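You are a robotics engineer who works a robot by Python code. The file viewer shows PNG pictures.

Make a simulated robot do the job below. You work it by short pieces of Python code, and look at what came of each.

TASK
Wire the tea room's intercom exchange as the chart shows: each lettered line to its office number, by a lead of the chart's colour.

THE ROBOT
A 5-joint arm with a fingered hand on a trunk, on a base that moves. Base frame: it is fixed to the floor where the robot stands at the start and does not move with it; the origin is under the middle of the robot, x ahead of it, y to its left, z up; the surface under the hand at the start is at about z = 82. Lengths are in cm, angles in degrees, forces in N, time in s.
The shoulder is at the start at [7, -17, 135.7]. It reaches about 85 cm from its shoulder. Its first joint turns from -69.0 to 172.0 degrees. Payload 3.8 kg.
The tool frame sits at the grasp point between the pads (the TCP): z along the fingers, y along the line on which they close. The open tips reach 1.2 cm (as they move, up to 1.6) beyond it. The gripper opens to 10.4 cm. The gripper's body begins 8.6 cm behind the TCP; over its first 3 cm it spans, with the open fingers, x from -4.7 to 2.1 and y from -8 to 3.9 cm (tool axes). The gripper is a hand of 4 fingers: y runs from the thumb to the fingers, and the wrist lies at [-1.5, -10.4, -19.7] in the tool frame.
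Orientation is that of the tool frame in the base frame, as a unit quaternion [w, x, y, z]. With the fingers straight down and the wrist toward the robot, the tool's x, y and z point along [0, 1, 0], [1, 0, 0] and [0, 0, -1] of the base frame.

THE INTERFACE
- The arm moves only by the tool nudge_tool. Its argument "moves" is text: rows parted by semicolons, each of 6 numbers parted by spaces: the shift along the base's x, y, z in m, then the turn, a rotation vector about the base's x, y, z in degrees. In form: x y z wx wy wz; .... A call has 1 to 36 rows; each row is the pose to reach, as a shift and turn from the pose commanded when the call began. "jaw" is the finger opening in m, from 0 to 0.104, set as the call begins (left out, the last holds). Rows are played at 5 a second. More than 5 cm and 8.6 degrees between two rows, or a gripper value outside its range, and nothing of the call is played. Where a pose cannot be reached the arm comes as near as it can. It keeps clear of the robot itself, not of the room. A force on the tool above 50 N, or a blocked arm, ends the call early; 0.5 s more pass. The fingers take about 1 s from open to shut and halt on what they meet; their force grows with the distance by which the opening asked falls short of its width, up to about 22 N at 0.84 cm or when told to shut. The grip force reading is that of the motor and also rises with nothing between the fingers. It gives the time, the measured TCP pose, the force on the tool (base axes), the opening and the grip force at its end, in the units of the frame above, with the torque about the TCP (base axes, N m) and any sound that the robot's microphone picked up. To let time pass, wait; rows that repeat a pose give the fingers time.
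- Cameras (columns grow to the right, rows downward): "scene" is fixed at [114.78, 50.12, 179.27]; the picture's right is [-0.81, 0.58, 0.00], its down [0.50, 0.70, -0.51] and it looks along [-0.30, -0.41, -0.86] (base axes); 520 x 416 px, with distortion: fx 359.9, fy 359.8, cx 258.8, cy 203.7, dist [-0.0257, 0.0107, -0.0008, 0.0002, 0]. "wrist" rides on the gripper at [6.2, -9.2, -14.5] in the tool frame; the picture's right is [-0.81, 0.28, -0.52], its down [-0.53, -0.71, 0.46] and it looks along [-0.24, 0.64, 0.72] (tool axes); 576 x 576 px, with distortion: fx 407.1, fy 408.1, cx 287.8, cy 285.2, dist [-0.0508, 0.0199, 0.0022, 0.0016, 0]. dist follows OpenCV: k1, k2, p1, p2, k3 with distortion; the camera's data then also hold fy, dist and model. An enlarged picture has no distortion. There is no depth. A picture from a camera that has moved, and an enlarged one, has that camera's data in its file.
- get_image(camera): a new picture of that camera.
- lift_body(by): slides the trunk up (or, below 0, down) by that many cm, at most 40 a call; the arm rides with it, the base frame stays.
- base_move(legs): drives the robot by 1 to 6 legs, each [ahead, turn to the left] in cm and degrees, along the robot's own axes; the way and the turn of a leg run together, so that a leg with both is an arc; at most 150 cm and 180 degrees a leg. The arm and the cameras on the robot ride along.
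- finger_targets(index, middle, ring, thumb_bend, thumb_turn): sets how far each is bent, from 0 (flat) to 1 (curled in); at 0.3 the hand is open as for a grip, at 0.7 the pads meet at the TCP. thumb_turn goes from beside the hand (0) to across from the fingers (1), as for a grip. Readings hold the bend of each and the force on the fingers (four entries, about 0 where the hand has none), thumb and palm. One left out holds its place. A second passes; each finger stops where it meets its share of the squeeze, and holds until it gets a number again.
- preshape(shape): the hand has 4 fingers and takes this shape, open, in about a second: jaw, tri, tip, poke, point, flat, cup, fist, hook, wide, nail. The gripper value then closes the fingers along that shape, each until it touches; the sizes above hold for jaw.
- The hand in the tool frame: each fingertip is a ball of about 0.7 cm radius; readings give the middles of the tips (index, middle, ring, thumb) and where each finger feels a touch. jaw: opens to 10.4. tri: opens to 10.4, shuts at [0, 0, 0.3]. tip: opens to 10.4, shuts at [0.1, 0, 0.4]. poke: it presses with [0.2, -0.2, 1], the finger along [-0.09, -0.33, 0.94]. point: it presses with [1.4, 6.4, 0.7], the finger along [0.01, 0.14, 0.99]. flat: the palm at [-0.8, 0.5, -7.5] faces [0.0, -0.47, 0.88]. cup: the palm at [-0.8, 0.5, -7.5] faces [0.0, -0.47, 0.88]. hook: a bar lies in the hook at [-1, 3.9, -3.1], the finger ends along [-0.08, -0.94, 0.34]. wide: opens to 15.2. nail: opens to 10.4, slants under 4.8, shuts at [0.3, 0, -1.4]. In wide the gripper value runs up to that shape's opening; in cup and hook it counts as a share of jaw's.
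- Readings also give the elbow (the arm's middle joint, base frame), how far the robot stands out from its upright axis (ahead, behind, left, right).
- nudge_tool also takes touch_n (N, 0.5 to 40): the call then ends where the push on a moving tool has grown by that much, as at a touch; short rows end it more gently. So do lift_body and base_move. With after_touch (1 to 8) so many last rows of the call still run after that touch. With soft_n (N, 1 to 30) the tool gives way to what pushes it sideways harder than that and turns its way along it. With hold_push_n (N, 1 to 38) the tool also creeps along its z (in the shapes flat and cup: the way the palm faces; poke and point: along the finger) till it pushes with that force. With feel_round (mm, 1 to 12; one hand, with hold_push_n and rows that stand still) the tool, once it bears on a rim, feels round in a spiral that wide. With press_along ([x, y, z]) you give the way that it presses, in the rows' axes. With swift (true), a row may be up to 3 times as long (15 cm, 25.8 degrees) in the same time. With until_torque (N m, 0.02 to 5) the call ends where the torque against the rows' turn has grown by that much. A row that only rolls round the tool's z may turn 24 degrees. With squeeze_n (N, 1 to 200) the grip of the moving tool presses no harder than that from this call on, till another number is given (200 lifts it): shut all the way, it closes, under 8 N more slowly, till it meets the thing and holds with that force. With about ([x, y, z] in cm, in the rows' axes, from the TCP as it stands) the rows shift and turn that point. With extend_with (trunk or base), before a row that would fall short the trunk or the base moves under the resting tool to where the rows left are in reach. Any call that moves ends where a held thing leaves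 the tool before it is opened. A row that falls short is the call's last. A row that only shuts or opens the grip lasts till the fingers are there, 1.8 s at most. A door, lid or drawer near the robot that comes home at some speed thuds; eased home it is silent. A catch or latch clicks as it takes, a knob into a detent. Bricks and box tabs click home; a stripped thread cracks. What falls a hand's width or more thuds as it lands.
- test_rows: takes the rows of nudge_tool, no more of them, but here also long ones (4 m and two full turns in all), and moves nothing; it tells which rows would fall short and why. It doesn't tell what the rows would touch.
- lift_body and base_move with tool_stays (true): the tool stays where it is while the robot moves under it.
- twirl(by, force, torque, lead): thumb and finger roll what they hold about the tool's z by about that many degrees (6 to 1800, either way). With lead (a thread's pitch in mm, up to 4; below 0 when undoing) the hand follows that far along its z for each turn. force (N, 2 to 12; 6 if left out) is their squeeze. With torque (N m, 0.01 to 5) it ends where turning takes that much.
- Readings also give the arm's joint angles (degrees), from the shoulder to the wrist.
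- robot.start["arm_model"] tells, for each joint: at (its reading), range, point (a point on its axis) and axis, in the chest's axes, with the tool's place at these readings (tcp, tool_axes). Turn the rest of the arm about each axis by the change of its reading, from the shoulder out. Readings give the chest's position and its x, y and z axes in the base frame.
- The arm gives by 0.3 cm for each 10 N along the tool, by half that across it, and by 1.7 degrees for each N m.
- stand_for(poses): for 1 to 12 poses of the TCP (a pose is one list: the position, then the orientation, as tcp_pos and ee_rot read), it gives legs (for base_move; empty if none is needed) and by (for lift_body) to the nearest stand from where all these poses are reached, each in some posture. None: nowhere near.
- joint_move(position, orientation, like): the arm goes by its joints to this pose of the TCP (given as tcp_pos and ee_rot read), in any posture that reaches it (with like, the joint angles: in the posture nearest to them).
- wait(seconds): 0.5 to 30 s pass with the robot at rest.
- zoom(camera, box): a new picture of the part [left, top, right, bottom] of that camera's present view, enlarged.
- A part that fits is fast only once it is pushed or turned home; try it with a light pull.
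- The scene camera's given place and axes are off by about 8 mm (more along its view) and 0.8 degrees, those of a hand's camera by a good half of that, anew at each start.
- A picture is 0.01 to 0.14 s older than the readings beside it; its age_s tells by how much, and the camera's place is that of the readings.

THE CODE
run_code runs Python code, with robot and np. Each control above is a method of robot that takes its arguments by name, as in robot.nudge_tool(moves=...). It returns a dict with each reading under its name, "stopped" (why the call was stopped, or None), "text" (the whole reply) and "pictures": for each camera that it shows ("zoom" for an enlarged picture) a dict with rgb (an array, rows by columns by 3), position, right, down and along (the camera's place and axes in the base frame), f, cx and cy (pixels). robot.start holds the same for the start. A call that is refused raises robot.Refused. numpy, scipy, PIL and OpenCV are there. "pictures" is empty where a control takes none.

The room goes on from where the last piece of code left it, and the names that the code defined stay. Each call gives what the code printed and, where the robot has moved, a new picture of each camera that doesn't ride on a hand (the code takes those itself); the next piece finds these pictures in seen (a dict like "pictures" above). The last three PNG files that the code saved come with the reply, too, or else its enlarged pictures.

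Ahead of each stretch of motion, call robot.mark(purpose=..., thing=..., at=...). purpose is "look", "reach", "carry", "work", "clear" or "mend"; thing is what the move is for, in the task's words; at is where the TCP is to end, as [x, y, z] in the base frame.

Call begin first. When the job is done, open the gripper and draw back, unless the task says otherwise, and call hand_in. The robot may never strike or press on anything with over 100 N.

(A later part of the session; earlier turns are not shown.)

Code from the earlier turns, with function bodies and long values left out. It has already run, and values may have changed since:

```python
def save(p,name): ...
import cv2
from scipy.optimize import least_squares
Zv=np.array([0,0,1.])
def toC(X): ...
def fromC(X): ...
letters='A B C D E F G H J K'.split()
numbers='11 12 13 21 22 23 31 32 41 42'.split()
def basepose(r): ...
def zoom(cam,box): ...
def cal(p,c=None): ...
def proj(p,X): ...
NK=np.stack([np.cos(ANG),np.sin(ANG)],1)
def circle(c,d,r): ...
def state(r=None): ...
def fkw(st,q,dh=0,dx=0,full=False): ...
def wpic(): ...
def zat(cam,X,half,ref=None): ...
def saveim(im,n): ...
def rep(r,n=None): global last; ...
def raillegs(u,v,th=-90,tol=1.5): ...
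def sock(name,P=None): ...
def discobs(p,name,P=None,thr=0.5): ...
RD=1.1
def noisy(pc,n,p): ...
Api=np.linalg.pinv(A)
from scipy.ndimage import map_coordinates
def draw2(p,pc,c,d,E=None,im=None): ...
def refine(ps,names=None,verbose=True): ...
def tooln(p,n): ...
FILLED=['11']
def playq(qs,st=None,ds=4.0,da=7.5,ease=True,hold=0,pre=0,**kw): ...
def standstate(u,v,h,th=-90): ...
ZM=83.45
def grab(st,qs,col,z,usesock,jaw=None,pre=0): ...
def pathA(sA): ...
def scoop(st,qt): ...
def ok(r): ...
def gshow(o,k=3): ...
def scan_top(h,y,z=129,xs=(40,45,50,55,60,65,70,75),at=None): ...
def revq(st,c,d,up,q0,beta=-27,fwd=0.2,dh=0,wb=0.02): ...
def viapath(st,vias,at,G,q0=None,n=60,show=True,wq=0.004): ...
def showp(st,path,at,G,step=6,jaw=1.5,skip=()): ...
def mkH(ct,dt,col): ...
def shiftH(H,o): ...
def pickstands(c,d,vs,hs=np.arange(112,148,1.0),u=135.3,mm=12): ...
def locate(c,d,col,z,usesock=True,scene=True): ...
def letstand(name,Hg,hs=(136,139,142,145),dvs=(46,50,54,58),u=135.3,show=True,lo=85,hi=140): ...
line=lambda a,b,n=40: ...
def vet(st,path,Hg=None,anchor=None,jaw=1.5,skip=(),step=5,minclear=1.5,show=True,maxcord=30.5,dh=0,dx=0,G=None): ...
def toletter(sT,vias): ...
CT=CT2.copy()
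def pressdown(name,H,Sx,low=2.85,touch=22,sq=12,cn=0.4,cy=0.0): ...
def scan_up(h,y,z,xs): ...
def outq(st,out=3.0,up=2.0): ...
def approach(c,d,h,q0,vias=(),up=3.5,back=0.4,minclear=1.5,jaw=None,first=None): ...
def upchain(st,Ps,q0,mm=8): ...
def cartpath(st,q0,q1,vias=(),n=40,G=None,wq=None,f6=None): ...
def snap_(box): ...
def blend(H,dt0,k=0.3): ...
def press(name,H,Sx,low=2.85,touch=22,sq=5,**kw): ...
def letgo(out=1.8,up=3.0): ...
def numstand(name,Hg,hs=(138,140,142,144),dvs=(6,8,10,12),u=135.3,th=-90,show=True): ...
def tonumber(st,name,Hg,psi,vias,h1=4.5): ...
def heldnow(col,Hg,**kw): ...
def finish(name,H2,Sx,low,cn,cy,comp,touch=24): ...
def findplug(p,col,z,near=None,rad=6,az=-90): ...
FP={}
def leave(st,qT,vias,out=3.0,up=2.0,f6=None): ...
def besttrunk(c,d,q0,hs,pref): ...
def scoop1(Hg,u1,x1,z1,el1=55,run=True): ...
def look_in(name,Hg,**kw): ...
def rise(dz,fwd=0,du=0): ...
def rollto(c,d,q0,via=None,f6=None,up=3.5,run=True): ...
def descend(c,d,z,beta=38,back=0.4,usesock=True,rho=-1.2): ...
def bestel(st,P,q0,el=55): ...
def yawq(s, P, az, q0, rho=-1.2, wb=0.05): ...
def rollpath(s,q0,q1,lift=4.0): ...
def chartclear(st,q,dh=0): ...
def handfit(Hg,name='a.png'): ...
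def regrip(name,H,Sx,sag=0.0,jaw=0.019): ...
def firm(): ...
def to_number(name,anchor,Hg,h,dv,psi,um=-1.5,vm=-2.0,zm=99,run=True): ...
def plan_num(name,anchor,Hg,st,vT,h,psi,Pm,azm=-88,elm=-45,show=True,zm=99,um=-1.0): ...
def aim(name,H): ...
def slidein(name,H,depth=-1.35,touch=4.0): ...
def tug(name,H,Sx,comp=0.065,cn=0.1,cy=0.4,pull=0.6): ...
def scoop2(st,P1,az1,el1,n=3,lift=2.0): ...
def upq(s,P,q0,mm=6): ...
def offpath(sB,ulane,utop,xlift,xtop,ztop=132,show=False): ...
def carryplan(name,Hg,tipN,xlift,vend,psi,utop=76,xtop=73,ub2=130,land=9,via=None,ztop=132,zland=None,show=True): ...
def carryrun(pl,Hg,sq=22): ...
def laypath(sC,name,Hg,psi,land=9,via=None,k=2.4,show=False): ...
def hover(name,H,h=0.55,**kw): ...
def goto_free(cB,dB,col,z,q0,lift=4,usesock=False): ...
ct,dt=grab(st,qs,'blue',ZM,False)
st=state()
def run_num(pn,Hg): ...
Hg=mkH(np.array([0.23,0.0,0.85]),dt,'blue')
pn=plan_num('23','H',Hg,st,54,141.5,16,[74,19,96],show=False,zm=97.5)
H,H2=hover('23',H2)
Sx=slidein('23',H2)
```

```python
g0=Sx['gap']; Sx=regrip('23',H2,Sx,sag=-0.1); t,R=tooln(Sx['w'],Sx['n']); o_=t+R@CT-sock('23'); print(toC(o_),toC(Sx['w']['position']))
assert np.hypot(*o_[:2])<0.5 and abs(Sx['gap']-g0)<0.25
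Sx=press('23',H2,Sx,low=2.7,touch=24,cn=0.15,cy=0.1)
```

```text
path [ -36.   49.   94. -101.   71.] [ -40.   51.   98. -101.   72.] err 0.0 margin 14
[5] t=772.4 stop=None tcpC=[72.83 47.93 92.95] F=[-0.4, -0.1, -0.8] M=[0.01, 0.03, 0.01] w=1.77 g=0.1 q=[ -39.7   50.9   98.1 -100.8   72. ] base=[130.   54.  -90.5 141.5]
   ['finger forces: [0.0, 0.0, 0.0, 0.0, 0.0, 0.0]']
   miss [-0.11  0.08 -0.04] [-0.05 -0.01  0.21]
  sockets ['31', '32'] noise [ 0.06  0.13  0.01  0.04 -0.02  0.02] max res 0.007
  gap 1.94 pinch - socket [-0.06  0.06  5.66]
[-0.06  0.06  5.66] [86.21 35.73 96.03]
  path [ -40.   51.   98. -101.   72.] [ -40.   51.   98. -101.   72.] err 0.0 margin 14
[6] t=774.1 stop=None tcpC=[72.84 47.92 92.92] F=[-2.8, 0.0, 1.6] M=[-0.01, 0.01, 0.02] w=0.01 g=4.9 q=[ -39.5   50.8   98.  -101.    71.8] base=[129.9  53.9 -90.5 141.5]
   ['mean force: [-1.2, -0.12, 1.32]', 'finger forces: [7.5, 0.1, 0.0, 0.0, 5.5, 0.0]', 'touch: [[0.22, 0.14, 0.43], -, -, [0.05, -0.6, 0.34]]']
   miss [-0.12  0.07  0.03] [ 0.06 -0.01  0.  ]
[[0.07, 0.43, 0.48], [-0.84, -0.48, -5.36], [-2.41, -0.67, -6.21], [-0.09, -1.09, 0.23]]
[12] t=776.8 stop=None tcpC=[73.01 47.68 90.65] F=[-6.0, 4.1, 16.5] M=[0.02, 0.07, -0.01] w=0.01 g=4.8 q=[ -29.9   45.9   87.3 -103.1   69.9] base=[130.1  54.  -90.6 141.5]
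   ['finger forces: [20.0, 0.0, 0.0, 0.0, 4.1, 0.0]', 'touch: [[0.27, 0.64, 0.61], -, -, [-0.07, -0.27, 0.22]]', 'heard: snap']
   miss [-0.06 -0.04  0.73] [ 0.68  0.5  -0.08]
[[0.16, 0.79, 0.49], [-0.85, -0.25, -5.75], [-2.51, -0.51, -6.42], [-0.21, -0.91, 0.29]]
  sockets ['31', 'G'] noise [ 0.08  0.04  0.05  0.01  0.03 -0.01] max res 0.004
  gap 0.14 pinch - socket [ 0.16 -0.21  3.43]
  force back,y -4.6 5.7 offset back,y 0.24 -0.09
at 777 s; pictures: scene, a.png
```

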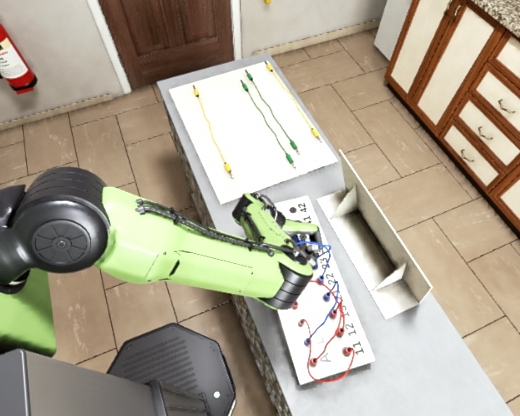

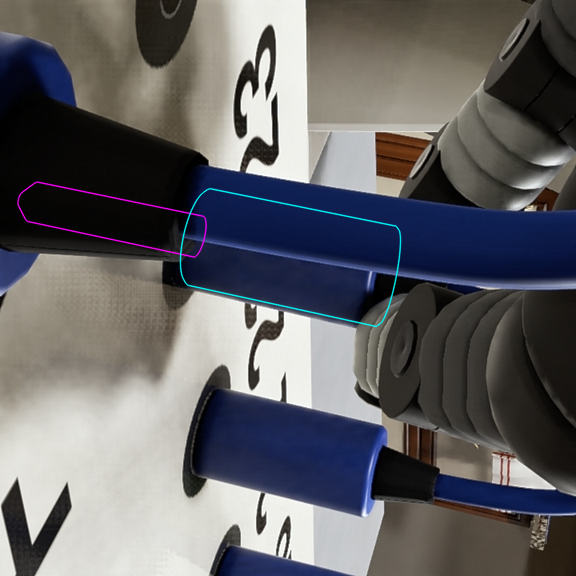

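```python
Sy=tug('23',H2,Sx,comp=0.04,cn=0.15,cy=0.1)
FILLED.append('23')
zs=zat('scene',fromC([58,-30,83.5]),30)
c,d,E=findplug(zs,'green',ZM,near=fromC([62.8,-27.4,ZM]),rad=2.5); c2,d2,E=findplug(zs,'green',ZM,near=fromC([59.1,-32.3,ZM]),rad=2.5); FP[3]=(c,d); FP[2]=(c2,d2)
saveim(draw2(zs,cal(zs),c,d),'a.png')
pickstands(c,d,np.arange(0,22,2.0),u=130)
save(zat('scene',fromC([75,42,95]),50),'c.png')
```

```text
[6] t=778.3 stop=None tcpC=[72.82 48.   91.22] F=[-4.9, 0.8, -0.7] M=[0.0, 0.03, 0.01] w=0.01 g=4.6 q=[ -35.    48.    92.9 -101.5   70.7] base=[129.9  53.9 -90.5 141.4]
   ['mean force: [-4.94, 1.08, -1.16]', 'finger forces: [5.9, 0.1, 0.0, 0.0, 3.3, 0.1]', 'touch: [[0.24, 0.29, 0.24], -, -, [0.32, -0.32, 0.3]]']
   miss [-0.06  0.25 -0.97] [-0.59 -0.75 -0.32]
  sockets ['32', 'G'] noise [ 0.11  0.02 -0.13  0.02  0.    0.  ] max res 0.002
  gap 0.22 pinch - socket [0.05 0.02 4.08]
  found [ 62.87 -27.22  83.45] az -88.7 [94, 34, 34, 26, 21]
  found [ 59.03 -32.1   83.45] az -88.6 [98, 90, 68, 31, 25]
   v2 h146 (146-146) m16 q[ -1.  41.  18.  13. 114.]
   v4 h145 (144-145) m24 q[ -3.  42.  26.   6. 116.]
   v6 h144 (134-145) m29 q[ -3.  43.  31.   2. 117.]
   v8 h130 (129-144) m19 q[-36.  68.  76. -24. 153.]
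at 778 s; pictures: scene, b.png, a.png, c.png
```

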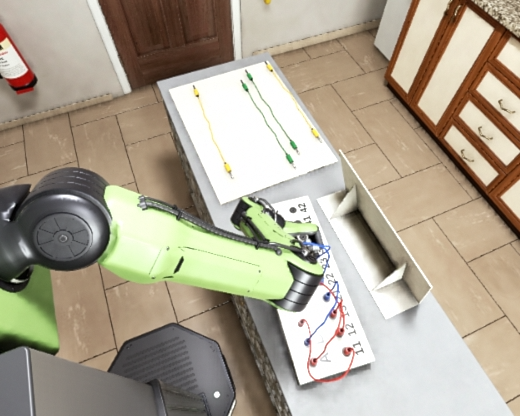

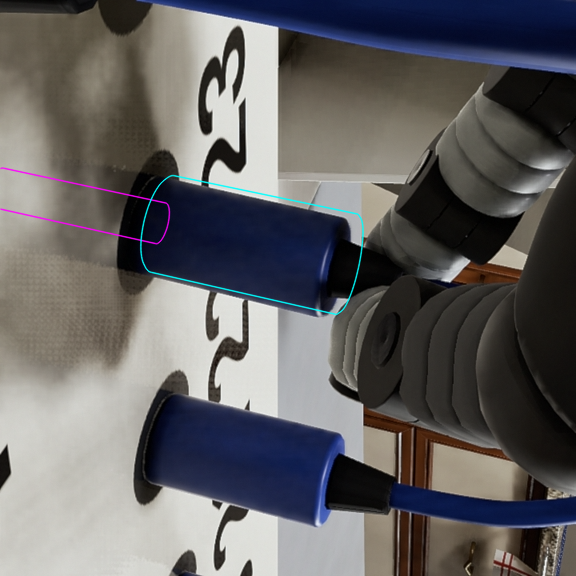

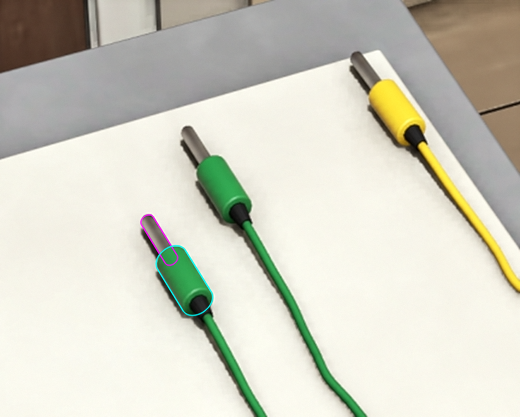

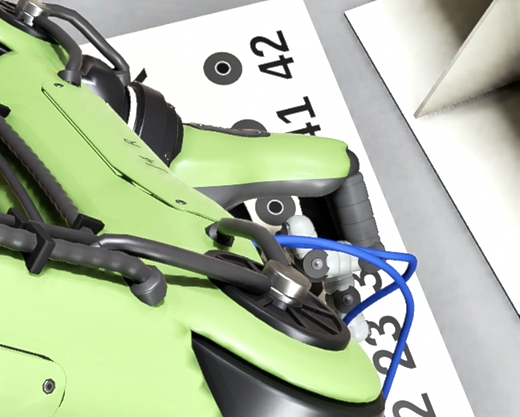

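```python
def leave_num(name,qT,dv=17,z=96):
    st=state(); Sc=toC(sock(name)); path=leave(st,np.array(qT,float),[(0.35,[Sc[0]+0.3,Sc[1]-dv,z])],3.5,1.2,f6=lambda a:a**1.3); assert vet(st,path,jaw=2.6,skip=(name,),show=False)
    robot.mark(purpose='clear',thing=f'plug in office {name}',at=list(np.round(fkw(st,path[-1])[0],1)))
    k=next(i for i,q in enumerate(path) if np.linalg.norm(fkw(st,q)[0]-st['p'])>7)
    r=playq(path[:k+1],st,pre=2,jaw=0.026,squeeze_n=8,touch_n=9,ease=False,ds=1.5); assert not r['stopped']
    return path[k+1:]
rest=leave_num('23',[-14,52,72,-25,128])
save(zat('scene',fromC([75,42,95]),50),'a.png'); save(wpic(),'b.png')
```

```text
vet {'cl': 3.9, 'cord': 0.0, 'tip': 99.0, 'dq': 2.6, 'm': 10.8} OK
[8] t=783.4 stop=None tcpC=[73.89 40.68 94.4 ] F=[0.0, 0.6, -0.2] M=[0.01, 0.01, 0.0] w=2.44 g=0.2 q=[ -35.    52.6  103.8 -101.2   73.5] base=[130.1  53.9 -90.6 141.5]
   ['finger forces: [0.1, 0.1, 0.0, 0.0, 0.0, 0.1]']
   miss [0.08 0.09 0.37] [0.03 0.3  0.  ]
at 783 s; pictures: scene, a.png, b.png
```

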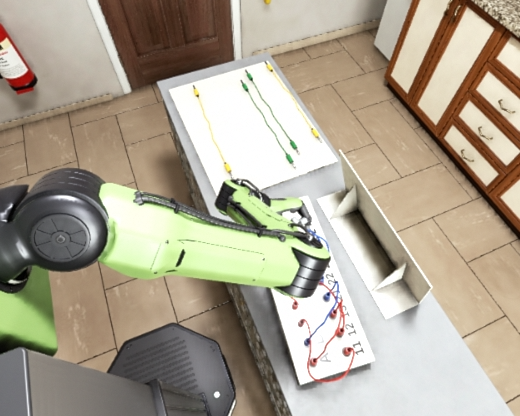

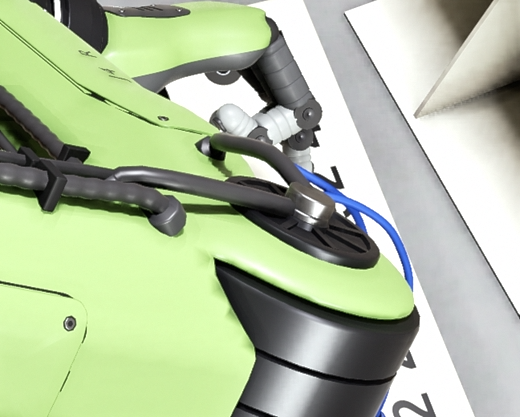

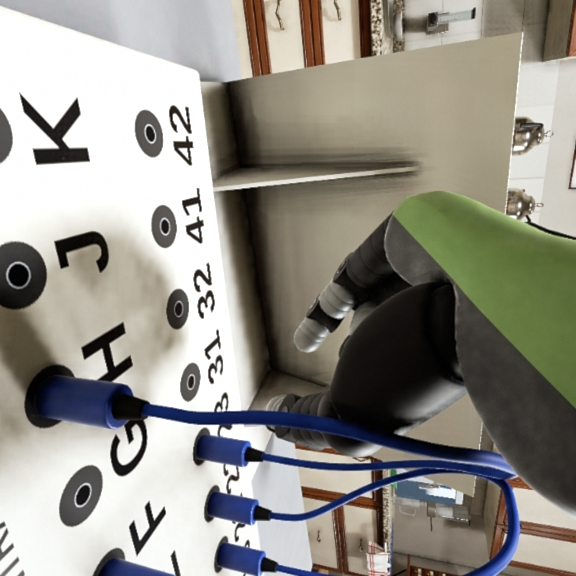

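```python
robot.mark(purpose='reach',thing='green lead for line E',at=list(np.round(c,1)))
r=playq(rest,state())
r=robot.base_move(legs=raillegs(130,7.2)); rep(r)
h,q=besttrunk(c,d,[-20,54,60,-12,135],np.arange(130,143),136)
approach(c,d,h,q)
c3,d3=locate(c,d,'green',ZM,usesock=False); save(wpic(),'b.png')
st,qs,e=descend(c3,d3,ZM,usesock=False,rho=-0.8)
```

```text
[15] t=786.8 stop=None tcpC=[68.27 10.61 93.95] F=[0.4, -0.5, 0.1] M=[0.03, 0.02, -0.04] w=2.44 g=0.0 q=[-14.2  52.   72.4 -25.  128.2] base=[130.1  53.9 -90.6 141.5]
   ['finger forces: [0.0, 0.0, 0.1, 0.1, 0.0, 0.0]']
   miss [0.22 0.12 0.08] [-0.24 -0.04  0.09]
[None] t=789.7 stop=None tcpC=[ 68.8  -37.29  93.89] F=[-0.1, -0.2, -0.2] M=[-0.02, -0.02, -0.04] w=2.44 g=0.1 q=[-14.1  52.   72.3 -25.1 128. ] base=[129.9   7.2 -89.7 141.4]
   ['finger forces: [0.0, 0.0, 0.0, 0.0, 0.1, 0.0]']
  trunk 136 [-24.  55.  63. -16. 137.] [ 1.   0.4 -0.3] 35
  pre-pick [-33.  63.  72. -21. 148.] [ 1.2 -0.3 -0.6]
  vet {'cl': 9.1, 'cord': 0.0, 'tip': 99.0, 'dq': 0.5, 'm': 23.9} OK
[5] t=791.3 stop=None tcpC=[ 62.85 -26.62  93.15] F=[0.7, 0.3, 1.0] M=[0.0, -0.01, -0.02] w=2.44 g=0.0 q=[-33.1  63.1  71.8 -21.1 148.3] base=[129.9   7.  -89.7 141.4]
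   ['finger forces: [0.0, 0.0, 0.0, 0.0, 0.0, 0.0]']
   miss [-0.07 -0.1  -0.01] [-0.16 -0.32 -0.22]
[None] t=792.5 stop=None tcpC=[ 62.92 -26.62  87.84] F=[0.2, 0.1, 0.5] M=[0.01, 0.0, 0.03] w=2.44 g=0.1 q=[-32.8  62.8  71.7 -21.1 147.9] base=[130.    6.9 -89.7 136.1]
   ['finger forces: [0.0, 0.0, 0.0, 0.0, 0.1, 0.1]']
  scores [73, 73, 73, 73, 73, 49, 47, 33, 23]
  fit: edges [array([28, 11, 10,  5])] cost 0.8 dims 
  moved by [-0.02 -0.04  0.  ] -0.1 now [ 62.85 -27.27  83.45] -88.8
  from 3.55 side 0.12 [-23.  55.  62. -15. 133.] roll -1.0 yaw 2.2 pitch -1.6 ('table', 1.0, 13) margin 39
at 793 s; pictures: scene, a.png, b.png
```

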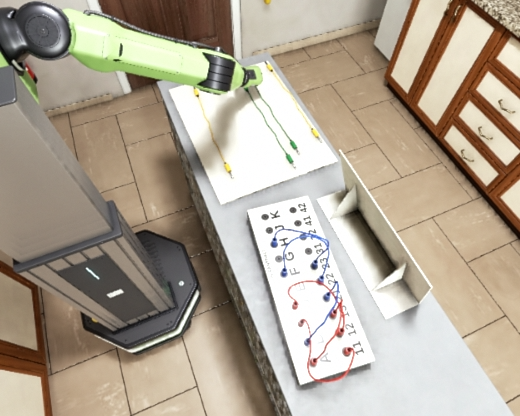

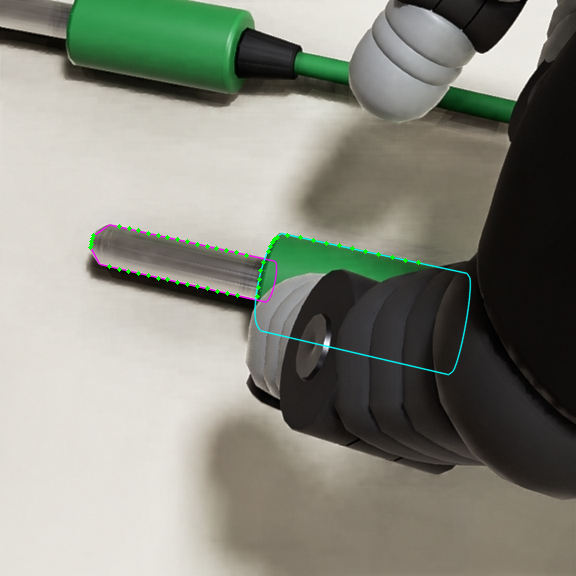

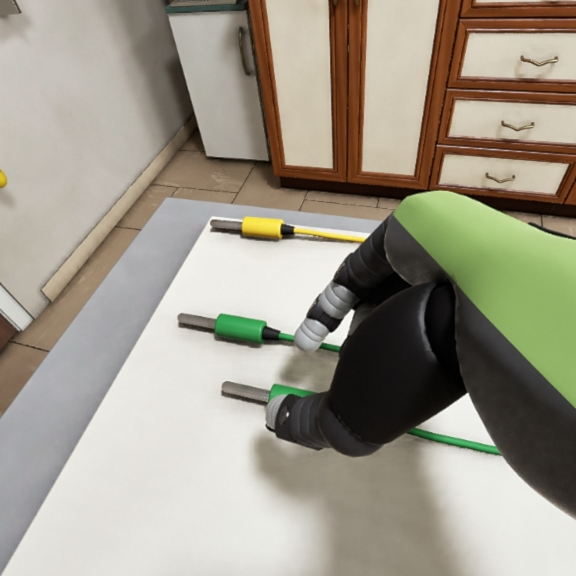

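```python
ct,dt=grab(st,qs,'green',ZM,False)
Hg=mkH(ct,dt,'green'); st=state(); vb=basepose(last)[1]
for u in (63,67,71):
  for x in (42,46,50):
    print(u,x,[(z,)+bestel(st,[u,vb-x,z],np.array([-10,55,55,15,160.]))[1:] for z in (98,104,110)])
```

```text
[17] t=795.7 stop=stopped in row 13: the force on the tool changed by as much as was asked; the commanded pose now lies on the row's line, as far along as the tool got tcpC=[ 62.67 -26.68  84.14] F=[-0.4, 0.9, 1.1] M=[-0.01, -0.02, 0.01] w=2.73 g=0.1 q=[-23.4  54.8  61.7 -15.4 133. ] base=[130.    6.9 -89.7 136.1]
   ['finger forces: [0.8, 0.0, 0.0, 0.1, 0.0, 0.1]', 'touch: [[-0.52, 2.11, 1.09], -, -, -]', "stopped in row 13: the force on the tool changed by as much as was asked; the commanded pose now lies on the row's line, as far along as the tool got"]
[[0.02, 2.05, 0.41], [-0.8, -0.41, -4.73], [-2.47, -0.69, -5.58], [0.03, -2.03, 0.16]]
  grip point over the axis -0.08 rho -0.7
[5] t=797.1 stop=None tcpC=[ 62.85 -26.67  84.08] F=[0.0, 0.1, 2.4] M=[-0.03, 0.04, 0.0] w=1.05 g=7.8 q=[-23.3  54.7  61.6 -15.4 132.8] base=[130.    6.9 -89.7 136.1]
   ['mean force: [-0.62, 0.27, 3.66]', 'finger forces: [8.8, 0.1, 0.1, 0.0, 8.3, 0.0]', 'touch: [[-0.01, 0.76, 0.55], -, -, [-0.03, -0.89, 0.35]]']
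   miss [0.01 0.09 0.23] [-0.03  0.04 -0.06]
[[0.06, 1.09, 0.43], [-0.81, -0.38, -5.16], [-2.49, -0.75, -5.88], [0.07, -1.43, 0.31]] contacts outward [0.14 0.09]
  scores [85, 85, 85, 85, 46, 37, 35, 32, 29, 28]
  fit: edges [array([28, 14, 14,  5])] cost 1.1 dims 
  in hand [ 0.22 -0.19  0.83] [ 0.81 -0.01  0.59] angle 36.0 height 0.02 0.003
  depth -0.23
63 42 [(98, -89, 54), (104, -81, 57), (110, -66, 60)]
63 46 [(98, -89, 53), (104, -85, 55), (110, -71, 59)]
63 50 [(98, -89, 53), (104, -88, 54), (110, -78, 57)]
67 42 [(98, -88, 54), (104, -74, 58), (110, -58, 61)]
67 46 [(98, -88, 54), (104, -79, 57), (110, -63, 60)]
67 50 [(98, -89, 54), (104, -86, 55), (110, -70, 59)]
71 42 [(98, -84, 56), (104, -68, 60), (110, -50, 62)]
71 46 [(98, -88, 54), (104, -73, 59), (110, -56, 61)]
71 50 [(98, -88, 54), (104, -80, 57), (110, -64, 60)]
at 797 s; pictures: scene, b.png
```

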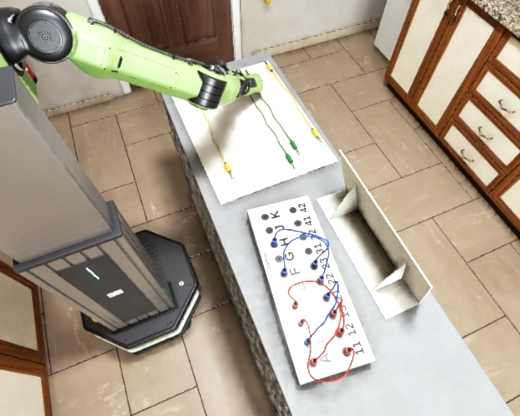

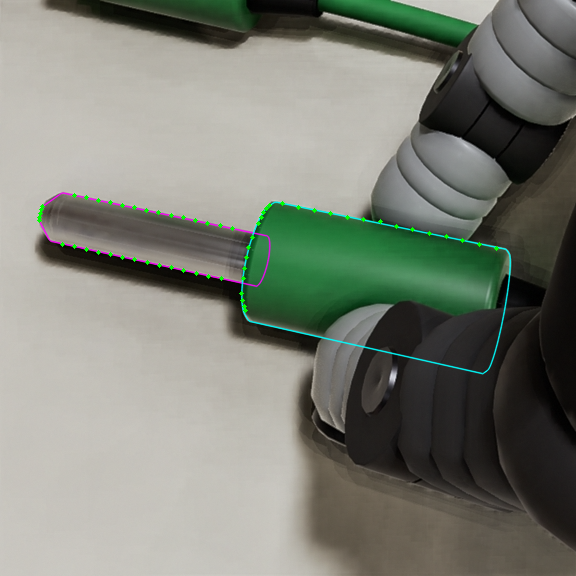

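```python
for P,el in (([69,vb-46,101],45),([70,vb-48,102],45)):
    p1=scoop2(st,P,-85,el); g=vet(st,p1,Hg,step=8,minclear=0)
```

```text
[-29.  60.  67. -16. 143.] [ 62.5 -27.7  86.2] az-87 el3 ('table', 3.0, 0) m 29  tip-0.2
    [-29.  62.  66.  -3. 155.] [ 64.8 -31.   89.1] az-85 el15 ('table', 5.3, 13) m 17  tip3.7
    [-27.  63.  62.  11. 162.] [ 66.4 -33.6  92.5] az-84 el25 ('table', 7.6, 13) m 10  tip7.8
    [-23.  63.  56.  25. 164.] [ 67.4 -35.9  96.5] az-80 el34 ('table', 10.8, 13) m 8  tip12.5
    [-13.  60.  50.  38. 164.] [ 69.  -39.1 101. ] az-77 el47 ('table', 14.2, 16) m 8  tip17.8
  vet {'cl': 0.4, 'cord': 0.0, 'tip': -3.1, 'dq': 1.9, 'm': 8.0} OK
    [-29.  60.  67. -17. 142.] [ 62.6 -27.8  86.2] az-86 el3 ('table', 3.0, 0) m 30  tip-0.3
    [-29.  62.  67.  -5. 154.] [ 65.  -31.6  89.3] az-85 el14 ('table', 5.6, 13) m 18  tip3.8
    [-27.  64.  64.   8. 162.] [ 66.9 -34.6  92.9] az-84 el24 ('table', 8.0, 13) m 10  tip8.2
    [-22.  64.  60.  21. 164.] [ 68.1 -37.3  97. ] az-80 el34 ('table', 11.4, 13) m 8  tip13.0
    [-13.  61.  55.  33. 164.] [ 70.  -41.1 102. ] az-77 el47 ('table', 15.2, 16) m 8  tip18.8
  vet {'cl': 0.4, 'cord': 0.0, 'tip': -3.2, 'dq': 1.8, 'm': 8.0} OK
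at 797 s; pictures: none, as the robot has not moved
```

```python
robot.mark(purpose='carry',thing='green lead, plug for line E',at=list(np.round(sock('E')+Zv*7,1)))
p1=scoop2(st,[69,vb-46,102],-85,45); assert vet(st,p1,Hg,show=False,minclear=0)
r=playq(p1,st,ds=3.5,squeeze_n=20); ok(r); print(r['fingertips'])
H3=handfit(Hg,'b.png')
zs=zat('scene',fromC([64,-5,83.5]),40); save(zs,'a.png')
cN,dN,E=findplug(zs,'green',ZM,near=fromC([65.5,-8,83.45]),rad=5,az=90); tipN=toC(cN+dN*4.4); print(tipN)
letstand('E',Hg,hs=(136,),dvs=(46,48,50,52,54),u=130)
```

```text
vet {'cl': 0.4, 'cord': 0.0, 'tip': -3.1, 'dq': 2.0, 'm': 8.0} OK
[10] t=799.5 stop=None tcpC=[ 68.63 -38.09 102.25] F=[-0.5, 0.0, -0.5] M=[-0.01, -0.03, 0.03] w=0.93 g=8.8 q=[-13.1  60.7  49.5  40.3 164. ] base=[129.9   6.9 -89.7 136.1]
   ['finger forces: [9.0, 0.0, 0.0, 0.0, 9.0, 0.1]', 'touch: [[-0.01, 0.67, 0.36], -, -, [-0.06, -0.8, 0.36]]']
   miss [ 0.07  0.34 -0.03] [-0.12 -0.21  0.17]
[[0.11, 1.07, 0.44], [-0.85, -0.14, -5.81], [-2.49, -0.52, -6.63], [-0.03, -1.4, 0.35]]
  in hand [ 0.18 -0.18  0.9 ] [ 0.81 -0.02  0.58] depth -0.15
  found [63.67 -9.19 83.45] az 98.9 [89, 85, 57, 39, 33]
[62.99 -4.85 83.45]
   (136, 97.4, 128.0, 39, 0.0, ('D', 0.1, 8), array([-21.,  47.,  95., -15., -15.]))
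   (136, 99.4, 122.0, 43, 0.0, ('D', 0.2, 8), array([-15.,  43.,  93., -21., -18.]))
   (136, 101.4, 118.0, 45, 0.0, ('D', 0.3, 8), array([-10.,  39.,  91., -25., -21.]))
   (136, 103.4, 116.0, 48, 0.0, ('D', 0.3, 8), array([ -5.,  36.,  88., -27., -24.]))
   (136, 105.4, 114.0, 52, 0.0, ('D', 0.4, 8), array([ -0.,  34.,  85., -28., -27.]))
at 800 s; pictures: scene, b.png, a.png
```

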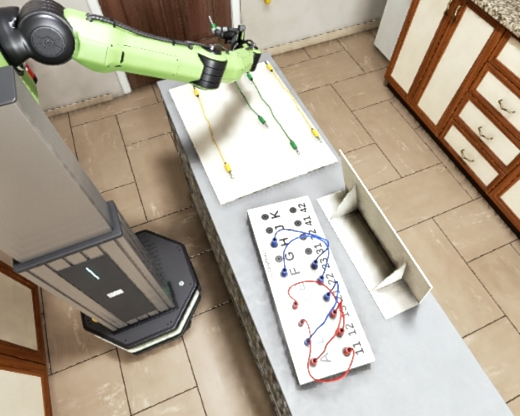

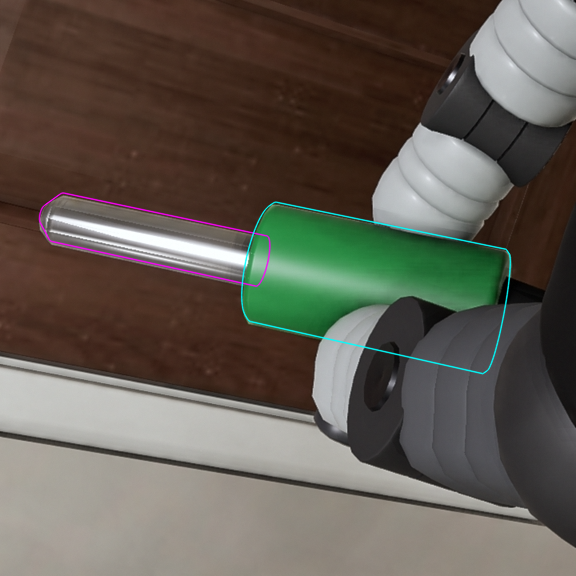

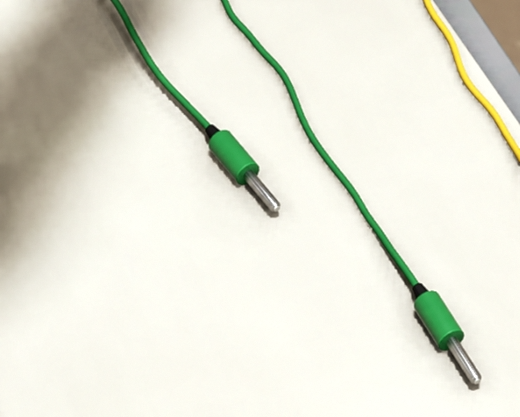

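```python
Hg=mkH(np.array([0.2,-0.19,0.87]),np.array([0.81,-0.015,0.585]),'green')
tp=np.array([64.5,-6.5,0])
plan=carryplan('E',Hg,tp,58,102.5,117,utop=74.5,xtop=72,via=[(0.45,[78,46.5,109])]); print(plan['good'])
```

```text
fold [('table', 15.0), ('table', 15.0), ('chart', 10.4), ('chart', 2.4)]
   up [ 64.5   0.2 111.7] [  4.  60.  40.  43. 164.] 62
   up [ 64.5  -3.5 120.5] [ 18.  59.  36.  47. 164.] 76
   up [ 64.7  -6.5 126.5] [ 34.  53.  27.  52. 162.] 90
   up [ 66.   -8.9 130.5] [ 34.  54.  37.  42. 163.] 90
   up [ 70.  -14.9 132. ] [ 40.  47.  42.  31. 154.] 90
   up [ 74.5 -20.5 132. ] [ 48.  39.  38.  27. 143.] 90
  vet {'cl': 1.2, 'cord': 0.0, 'tip': 19.9, 'dq': 2.8, 'm': 8.0} BAD
    [ 28.  45.  49.  26. 148.] [ 73.4  36.3 121.1] az-74 el78 ('chart', 12.0, 18) m 24  tip38.9
    [ 13.  53.  66.  13. 152.] [ 74.6  39.5 118.2] az-68 el65 ('chart', 11.9, 16) m 20  tip35.7
    [  3.  61.  77.   1. 138.] [ 75.4  41.4 116.3] az-52 el44 ('chart', 13.0, 16) m 34  tip32.8
    [ -5.  68.  87. -10. 119.] [ 76.1  43.2 114.2] az-45 el17 ('chart', 15.4, 13) m 53  tip28.7
    [ -9.  71.  95. -21.  97.] [ 77.3  45.1 111.1] az-42 el-7 ('chart', 16.4, 13) m 49  tip23.5
    [-10.  68. 100. -30.  74.] [ 78.1  46.6 108.7] az-41 el-28 ('F', 16.1, 6) m 44  tip19.5
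    [ -9.  62. 103. -36.  50.] [ 79.2  48.2 105.6] az-41 el-45 ('F', 13.1, 6) m 41  tip15.2
    [ -8.  55. 104. -39.  25.] [ 80.1  49.5 102.4] az-39 el-62 ('F', 10.5, 6) m 40  tip11.2
    [ -8.  48. 104. -41.  -1.] [81.2 50.5 99.3] az-37 el-80 ('F', 7.8, 0) m 40  tip7.6
    [ -8.  41.  97. -33. -18.] [81.8 51.1 93.9] az94 el-90 ('F', 2.9, 0) m 47  tip2.2
  vet {'cl': 2.9, 'cord': 0.0, 'tip': 2.2, 'dq': 4.8, 'm': 20.2} OK
  cord to the landed plug [34. 31. 30. 30. 29. 29. 28. 26. 25. 21.]
False
at 800 s; pictures: none, as the robot has not moved
```

```python
for tp,xl in (([67,-7,0],54),([67,-7,0],50),([68.5,-8,0],52)):
    plan=carryplan('E',Hg,np.array(tp),xl,102.5,117,utop=74.5,xtop=72,via=[(0.45,[78,46.5,109])],show=False); print(plan['good'])
sB=standstate(129.9,47,136.1,-89.7); sB['q']=state()['q']; pth=offpath(sB,67,74.5,54,72,132,show=True); print([chartclear(sB,q) for q in pth[::5]])
```

```text
fold [('table', 15.0), ('table', 15.0), ('chart', 12.4), ('chart', 3.0)]
  vet {'cl': 2.6, 'cord': 0.0, 'tip': 20.4, 'dq': 3.1, 'm': 8.0} OK
  vet {'cl': 2.9, 'cord': 0.0, 'tip': 2.2, 'dq': 4.8, 'm': 20.2} OK
  cord to the landed plug [34. 31. 30. 30. 29. 29. 28. 26. 25. 21.]
True
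fold [('table', 15.0), ('table', 15.0), ('chart', 14.4), ('chart', 5.2)]
  vet {'cl': 4.7, 'cord': 0.0, 'tip': 20.2, 'dq': 3.4, 'm': 8.0} OK
  vet {'cl': 2.9, 'cord': 0.0, 'tip': 2.2, 'dq': 4.8, 'm': 20.2} OK
  cord to the landed plug [34. 31. 30. 30. 29. 29. 28. 26. 25. 21.]
True
fold [('table', 15.0), ('table', 15.0), ('chart', 13.8), ('chart', 4.5)]
  vet {'cl': 4.5, 'cord': 0.0, 'tip': 20.5, 'dq': 3.5, 'm': 8.0} OK
  vet {'cl': 2.9, 'cord': 0.0, 'tip': 2.2, 'dq': 4.8, 'm': 20.2} OK
  cord to the landed plug [34. 31. 30. 30. 29. 29. 28. 26. 25. 21.]
True
   up [ 67.   -2.5 111.7] [  1.  61.  41.  51. 164.] 62
   up [ 67.   -5.  120.5] [ 15.  60.  35.  59. 164.] 75
   up [ 67.2  -7.  126.5] [ 30.  56.  27.  65. 164.] 83
   up [ 68.1 -10.1 130.5] [ 31.  56.  36.  55. 164.] 83
   up [ 71.1 -17.8 132. ] [ 35.  50.  47.  32. 159.] 90
   up [ 74.5 -25.  132. ] [ 48.  39.  39.  27. 143.] 90
[(np.float64(2.7), np.int64(20)), (np.float64(3.8), np.int64(20)), (np.float64(7.4), np.int64(20)), (np.float64(11.7), np.int64(20)), (np.float64(15.5), np.int64(22)), (np.float64(19.9), np.int64(23)), (np.float64(23.0), np.int64(23)), (np.float64(26.6), np.int64(23))]
at 800 s; pictures: none, as the robot has not moved
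```

```python
plan=carryplan('E',Hg,np.array([66,-7,0]),50,102.5,117,utop=74.5,xtop=72,via=[(0.45,[78,46.5,109])]); assert plan['good']
carryrun(plan,Hg,sq=20)
H,H2=look_in('E',Hg)
```

```text
fold [('table', 15.0), ('table', 15.0), ('chart', 14.4), ('chart', 5.2)]
   up [ 66.   -4.7 111.7] [  1.  62.  37.  55. 164.] 62
   up [ 66.   -6.  120.5] [ 15.  61.  28.  67. 164.] 75
   up [ 66.2  -7.  126.5] [ 24.  61.  27.  70. 164.] 77
   up [ 67.3 -10.7 130.5] [ 31.  58.  30.  64. 164.] 79
   up [ 70.7 -20.2 132. ] [ 32.  52.  48.  35. 163.] 90
   up [ 74.5 -29.  132. ] [ 48.  39.  38.  27. 143.] 90
  vet {'cl': 4.5, 'cord': 0.0, 'tip': 20.1, 'dq': 3.3, 'm': 8.0} OK
    [ 28.  45.  49.  26. 148.] [ 73.4  36.3 121.1] az-74 el78 ('chart', 12.0, 18) m 24  tip38.9
    [ 13.  53.  66.  13. 152.] [ 74.6  39.5 118.2] az-68 el65 ('chart', 11.9, 16) m 20  tip35.7
    [  3.  61.  77.   1. 138.] [ 75.4  41.4 116.3] az-52 el43 ('chart', 13.0, 16) m 34  tip32.8
    [ -5.  68.  87. -10. 119.] [ 76.1  43.2 114.2] az-45 el17 ('chart', 15.4, 13) m 53  tip28.7
    [ -9.  71.  95. -21.  97.] [ 77.3  45.1 111.1] az-42 el-7 ('chart', 16.4, 13) m 49  tip23.5
    [-10.  68. 100. -30.  74.] [ 78.1  46.6 108.7] az-41 el-28 ('F', 16.1, 6) m 44  tip19.5
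    [ -9.  62. 103. -36.  50.] [ 79.2  48.2 105.6] az-41 el-45 ('F', 13.1, 6) m 41  tip15.2
    [ -8.  55. 104. -39.  25.] [ 80.1  49.5 102.4] az-39 el-62 ('F', 10.5, 6) m 40  tip11.2
    [ -8.  48. 104. -41.  -1.] [81.2 50.5 99.3] az-37 el-80 ('F', 7.8, 0) m 40  tip7.6
    [ -8.  41.  97. -33. -18.] [81.8 51.1 93.9] az94 el-90 ('F', 2.9, 0) m 47  tip2.2
  vet {'cl': 2.9, 'cord': 0.0, 'tip': 2.2, 'dq': 4.8, 'm': 20.2} OK
  cord to the landed plug [34. 31. 30. 30. 29. 29. 28. 26. 25. 21.]
[None] t=802.0 stop=None tcpC=[ 68.45  -2.5  102.14] F=[-0.5, -0.1, -0.1] M=[-0.04, -0.01, -0.01] w=0.93 g=8.3 q=[-13.1  60.7  49.5  40.2 164. ] base=[129.6  43.  -89.4 136.3]
   ['finger forces: [9.0, 0.0, 0.0, 0.0, 8.9, 0.1]', 'touch: [[0.01, 0.66, 0.41], -, -, [0.11, -0.81, 0.35]]']
[22] t=806.8 stop=None tcpC=[ 74.22 -27.88 131.68] F=[0.3, 0.4, 0.5] M=[0.0, 0.01, 0.03] w=0.99 g=8.8 q=[ 46.9  39.2  38.8  27.7 143.2] base=[129.6  43.4 -89.4 136.3]
   ['finger forces: [8.4, 0.0, 0.0, 0.0, 8.6, 0.0]', 'touch: [[0.0, 0.6, 0.4], -, -, [0.01, -0.81, 0.3]]']
[None] t=810.4 stop=None tcpC=[ 72.95  30.62 131.43] F=[-0.2, 0.1, -0.4] M=[0.0, 0.0, 0.04] w=0.92 g=8.5 q=[ 46.9  39.2  38.7  27.7 143.2] base=[129.3 101.3 -90.1 136.2]
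   ['finger forces: [7.7, 0.0, 0.0, 0.1, 7.6, 0.0]', 'touch: [[0.06, 0.61, 0.58], -, -, [0.07, -0.79, 0.45]]']
  vet {'cl': 2.9, 'cord': 0.0, 'tip': 2.2, 'dq': 4.7, 'm': 19.5} OK
[29] t=817.1 stop=None tcpC=[82.42 51.72 94.23] F=[0.1, 0.4, -0.6] M=[-0.02, 0.05, 0.01] w=0.91 g=9.2 q=[-11.7  43.2  99.4 -31.8 -16.6] base=[129.4 101.3 -90.  136.3]
   ['finger forces: [8.4, 0.0, 0.0, 0.0, 8.4, 0.0]', 'touch: [[0.09, 0.53, 0.52], -, -, [0.0, -0.85, 0.34]]']
[[0.11, 1.07, 0.44], [-0.73, -0.13, -5.82], [-2.47, -0.38, -6.57], [0.22, -1.35, 0.31]]
  sockets ['K'] noise [-0.06  0.05 -0.06  0.04 -0.   -0.04] max res 0.001
  scores [48, 48, 46, 45, 23, 23, 21, 19, 16, 15]
  fit: edges [array([24, 10,  0,  5])] cost 1.3 dims 
  in hand [ 0.17 -0.24  0.86] [0.83 0.02 0.55] angle 33.4
  tip - socket [0.39 0.04 2.24] [ 0.06 -0.01 -1.  ]
    -0.35 49 43 [0.44 0.08 2.27] [ 0.05 -0.06 -1.  ] [ 0.25 -0.4   0.69]
    0 49 42 [0.43 0.08 2.27] [ 0.05 -0.06 -1.  ] [ 0.25 -0.4   0.69]
    0.35 47 6 [ 0.35 -0.02  2.21] [ 0.06 -0.01 -1.  ] [ 0.15 -0.21  0.94]
  tip - socket [0.44 0.08 2.27] [ 0.05 -0.06 -1.  ] [ 0.25 -0.4   0.69] [0.82 0.06 0.57]
at 818 s; pictures: scene, a.png, b.png, c.png
```

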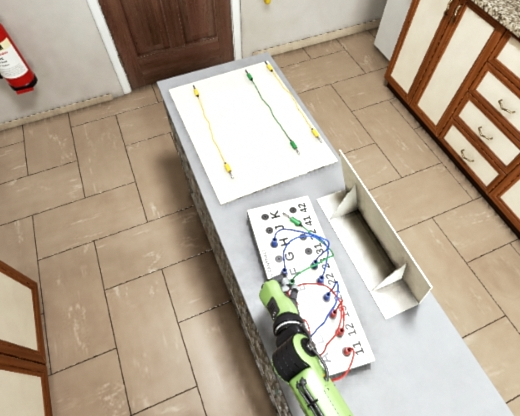

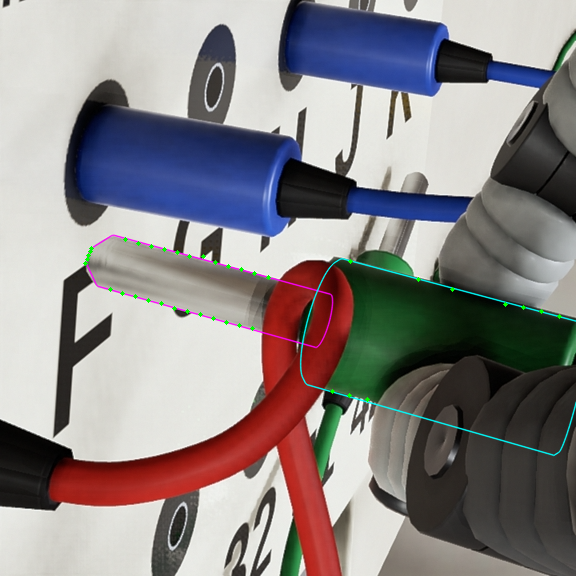

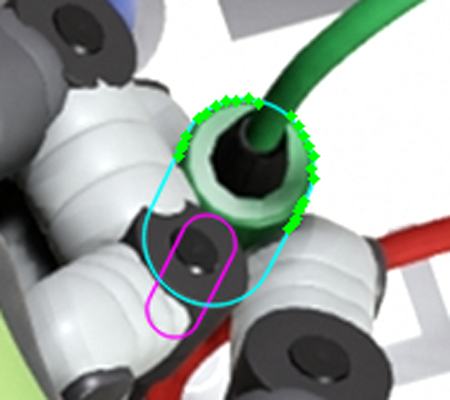

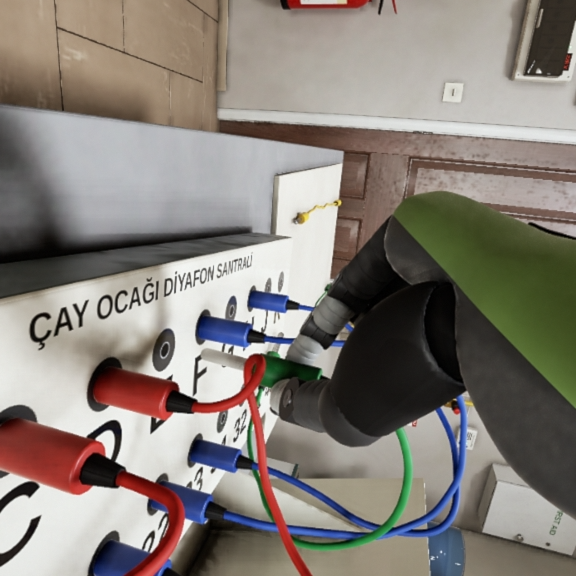

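```python
w=H['w']
for k in ('E','G','J','K','31','32','41'):
    for thr in (0.5,0.3,0.2):
        m=discobs(w,k,thr=thr); print(k,thr,None if m is None else (m['s'].round(2),round(m['q'],3)),end=' | ')
    print()
zw=zoom('wrist',[130,280,260,410]); pw=noisy(cal(zw),H['n'],zw); im=zw['rgb'].copy()
for k in ('E','G'):
    for r_ in (RD,0.42): cv2.polylines(im,[proj(pw,circle(sock(k),Zv,r_)).round().astype(np.int32)],True,(255,0,255),1)
saveim(im,'a.png')
```

```text
E 0.5 (array([-0.11,  0.75,  0.85]), np.float64(0.209)) | E 0.3 (array([-0.31, -0.02,  0.28]), np.float64(0.226)) | E 0.2 (array([-0.28, -0.04,  0.24]), np.float64(0.233)) | 
G 0.5 (array([-0.11,  0.7 ,  0.78]), np.float64(0.158)) | G 0.3 (array([-0.14,  0.59,  0.69]), np.float64(0.225)) | G 0.2 (array([-0.05,  0.38,  0.55]), np.float64(0.295)) | 
J 0.5 (array([-0.01,  0.79,  0.93]), np.float64(0.262)) | J 0.3 (array([-0.14,  0.66,  0.8 ]), np.float64(0.191)) | J 0.2 (array([-0.21,  0.43,  0.65]), np.float64(0.318)) | 
K 0.5 (array([ 0.09, -0.08, -0.04]), np.float64(0.019)) | K 0.3 (array([ 0.08, -0.08, -0.09]), np.float64(0.023)) | K 0.2 (array([-0.58,  0.95,  0.42]), np.float64(0.348)) | 
31 0.5 (array([ 0.13,  0.04, -0.14]), np.float64(0.091)) | 31 0.3 (array([ 0.13,  0.07, -0.18]), np.float64(0.102)) | 31 0.2 (array([ 0.13,  0.08, -0.2 ]), np.float64(0.106)) | 
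32 0.5 (array([0.09, 0.1 , 1.58]), np.float64(0.24)) | 32 0.3 (array([-0.1 , -1.01,  0.77]), np.float64(0.346)) | 32 0.2 (array([-0.06, -0.99,  0.7 ]), np.float64(0.395)) | 
41 0.5 (array([ 0.14, -0.14,  1.33]), np.float64(0.251)) | 41 0.3 (array([ 0.27, -0.11,  1.21]), np.float64(0.239)) | 41 0.2 (array([ 0.32, -0.15,  1.15]), np.float64(0.235)) |
at 818 s; pictures: a.png
```

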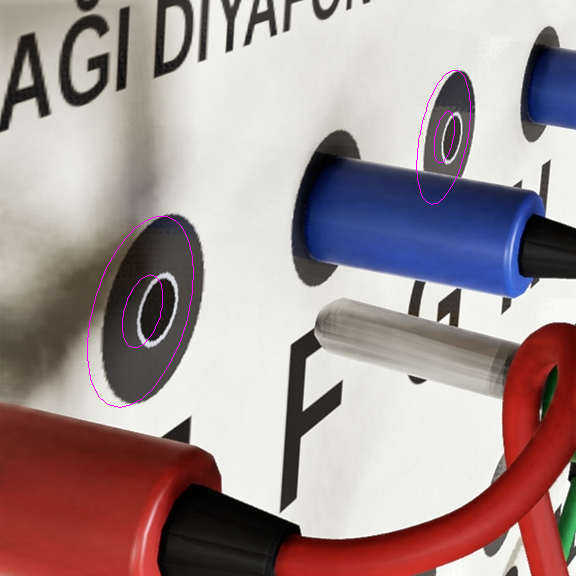

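```python
def ringobs(w,name):
    pc=cal(w); X=sock(name)
    if (X-pc['position'])@pc['along']<3: return None
    uv=proj(pc,X)[0]
    if min(uv)<25 or max(uv)>551: return None
    dist=np.linalg.norm(X-pc['position']); half=float(np.clip(2.2*407/dist,48,80)); x0=np.clip(uv[0]-half,0,576-2*half); y0=np.clip(uv[1]-half,0,576-2*half)
    z=zoom('wrist',[int(x0),int(y0),int(x0+2*half),int(y0+2*half)]); pz=cal(z); g=cv2.GaussianBlur(np.log(z['rgb'].astype(np.float32).mean(-1)+8),(0,0),1.0)
    a=np.linspace(0,2*np.pi,48,endpoint=False); E1=np.stack([np.cos(a),np.sin(a),0*a],1); P=[proj(pz,X+E1*r_) for r_ in (0.43,0.27,0.62)]
    ppc=z['f']/dist; R_=0.45*ppc; best=None
    def sc(sh):
        v=[map_coordinates(g,(p[None]+sh[:,None])[...,::-1].reshape(-1,2).T,order=1,mode='nearest').reshape(len(sh),-1) for p in P]
        return np.minimum(v[0]-np.maximum(v[1],v[2]),0.9)
    gx=np.arange(-R_,R_+0.1,1.5); sh=np.stack(np.meshgrid(gx,gx),-1).reshape(-1,2); s=sc(sh); k=s.mean(1).argmax()
    gx=np.arange(-2,2.01,0.25); sh=sh[k]+np.stack(np.meshgrid(gx,gx),-1).reshape(-1,2)
    v=map_coordinates(g,(P[0][None]+sh[:,None])[...,::-1].reshape(-1,2).T,order=1,mode='nearest').reshape(len(sh),-1); good=s[k]>0.1
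    if good.mean()<0.7: return None
    j=v[:,good].mean(1).argmax()
    return dict(z=z,uv=proj(pz,X)[0]+sh[j],ppc=ppc,score=s[k].mean(),frac=good.mean())
_refine_old=refine
def refine(ps,names=None,verbose=True):
    ob=[]; rg=[]
    for p in ps:
        for k in names or letters+numbers:
            if k in FILLED: continue
            m=discobs(p,k)
            if m and m['q']<0.028 and abs(m['s'][2])<0.07 and np.abs(m['s']).max()<0.5: ob.append((p,k,m))
            else:
                m=ringobs(p,k)
                if m and m['score']>0.25: rg.append((k,m))
    def f(n):
        out=[n/([0.1]*3+[0.12]*3)]
        for p,k,m in ob:
            r_=(m['h']-(proj(noisy(cal(p),n,p),circle(sock(k),Zv,RD))@NK.T).max(0))/m['rad']*RD; out.append((Api@r_)[:2]/0.015)
        for k,m in rg: out.append((proj(noisy(cal(m['z']),n,m['z']),sock(k))[0]-m['uv'])/m['ppc']/0.018)
        return np.concatenate(out)
    s=least_squares(f,np.zeros(6),loss='soft_l1',f_scale=1.5)
    if verbose: print('  sockets',sorted({k for _,k,_ in ob}),'rings',[k for k,_ in rg],'noise',s.x,'max res',(np.abs(s.fun[6:]).max()*0.015).round(3) if ob or rg else None)
    return s.x
w=wpic()
for k in ('E','G','J','K','31','32','41','42'):
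    m=ringobs(w,k); print(k,None if m is None else (round(m['score'],2),round(m['frac'],2),((m['uv']-proj(cal(m['z']),sock(k))[0])/m['ppc']).round(2)))
H,H2=look_in('E',Hg)
zw=zoom('wrist',[130,280,260,410]); pw=noisy(cal(zw),H['n'],zw); im=zw['rgb'].copy()
for k in ('E','G'):
    for r_ in (RD,0.42): cv2.polylines(im,[proj(pw,circle(sock(k),Zv,r_)).round().astype(np.int32)],True,(255,0,255),1)
saveim(im,'c.png')
```

```text
E (np.float32(0.56), np.float64(1.0), array([ 0.28, -0.08]))
G (np.float32(0.44), np.float64(1.0), array([ 0.2 , -0.06]))
J None
K (np.float32(0.24), np.float64(1.0), array([ 0.16, -0.04]))
31 (np.float32(0.51), np.float64(1.0), array([ 0.23, -0.11]))
32 None
41 None
42 None
  sockets ['K'] rings ['E', 'G', '31'] noise [ 0.03  0.25 -0.16 -0.33  0.   -0.02] max res 0.015
  scores [54, 47, 46, 45, 45, 22, 20, 19, 14, 12]
  fit: edges [array([24, 12,  4,  5])] cost 1.8 dims 
  in hand [ 0.19 -0.24  0.9 ] [0.82 0.04 0.57] angle 34.6
  tip - socket [0.39 0.14 2.1 ] [ 0.05 -0.04 -1.  ]
    -0.35 55 43 [0.38 0.13 2.09] [ 0.05 -0.04 -1.  ] [ 0.19 -0.23  0.91]
    0 55 42 [0.39 0.13 2.09] [ 0.05 -0.04 -1.  ] [ 0.19 -0.23  0.91]
    0.35 54 43 [0.39 0.13 2.09] [ 0.05 -0.04 -1.  ] [ 0.19 -0.23  0.91]
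  tip - socket [0.38 0.13 2.09] [ 0.05 -0.04 -1.  ] [ 0.19 -0.23  0.91] [0.82 0.04 0.57]
at 818 s; pictures: a.png, b.png, c.png
```

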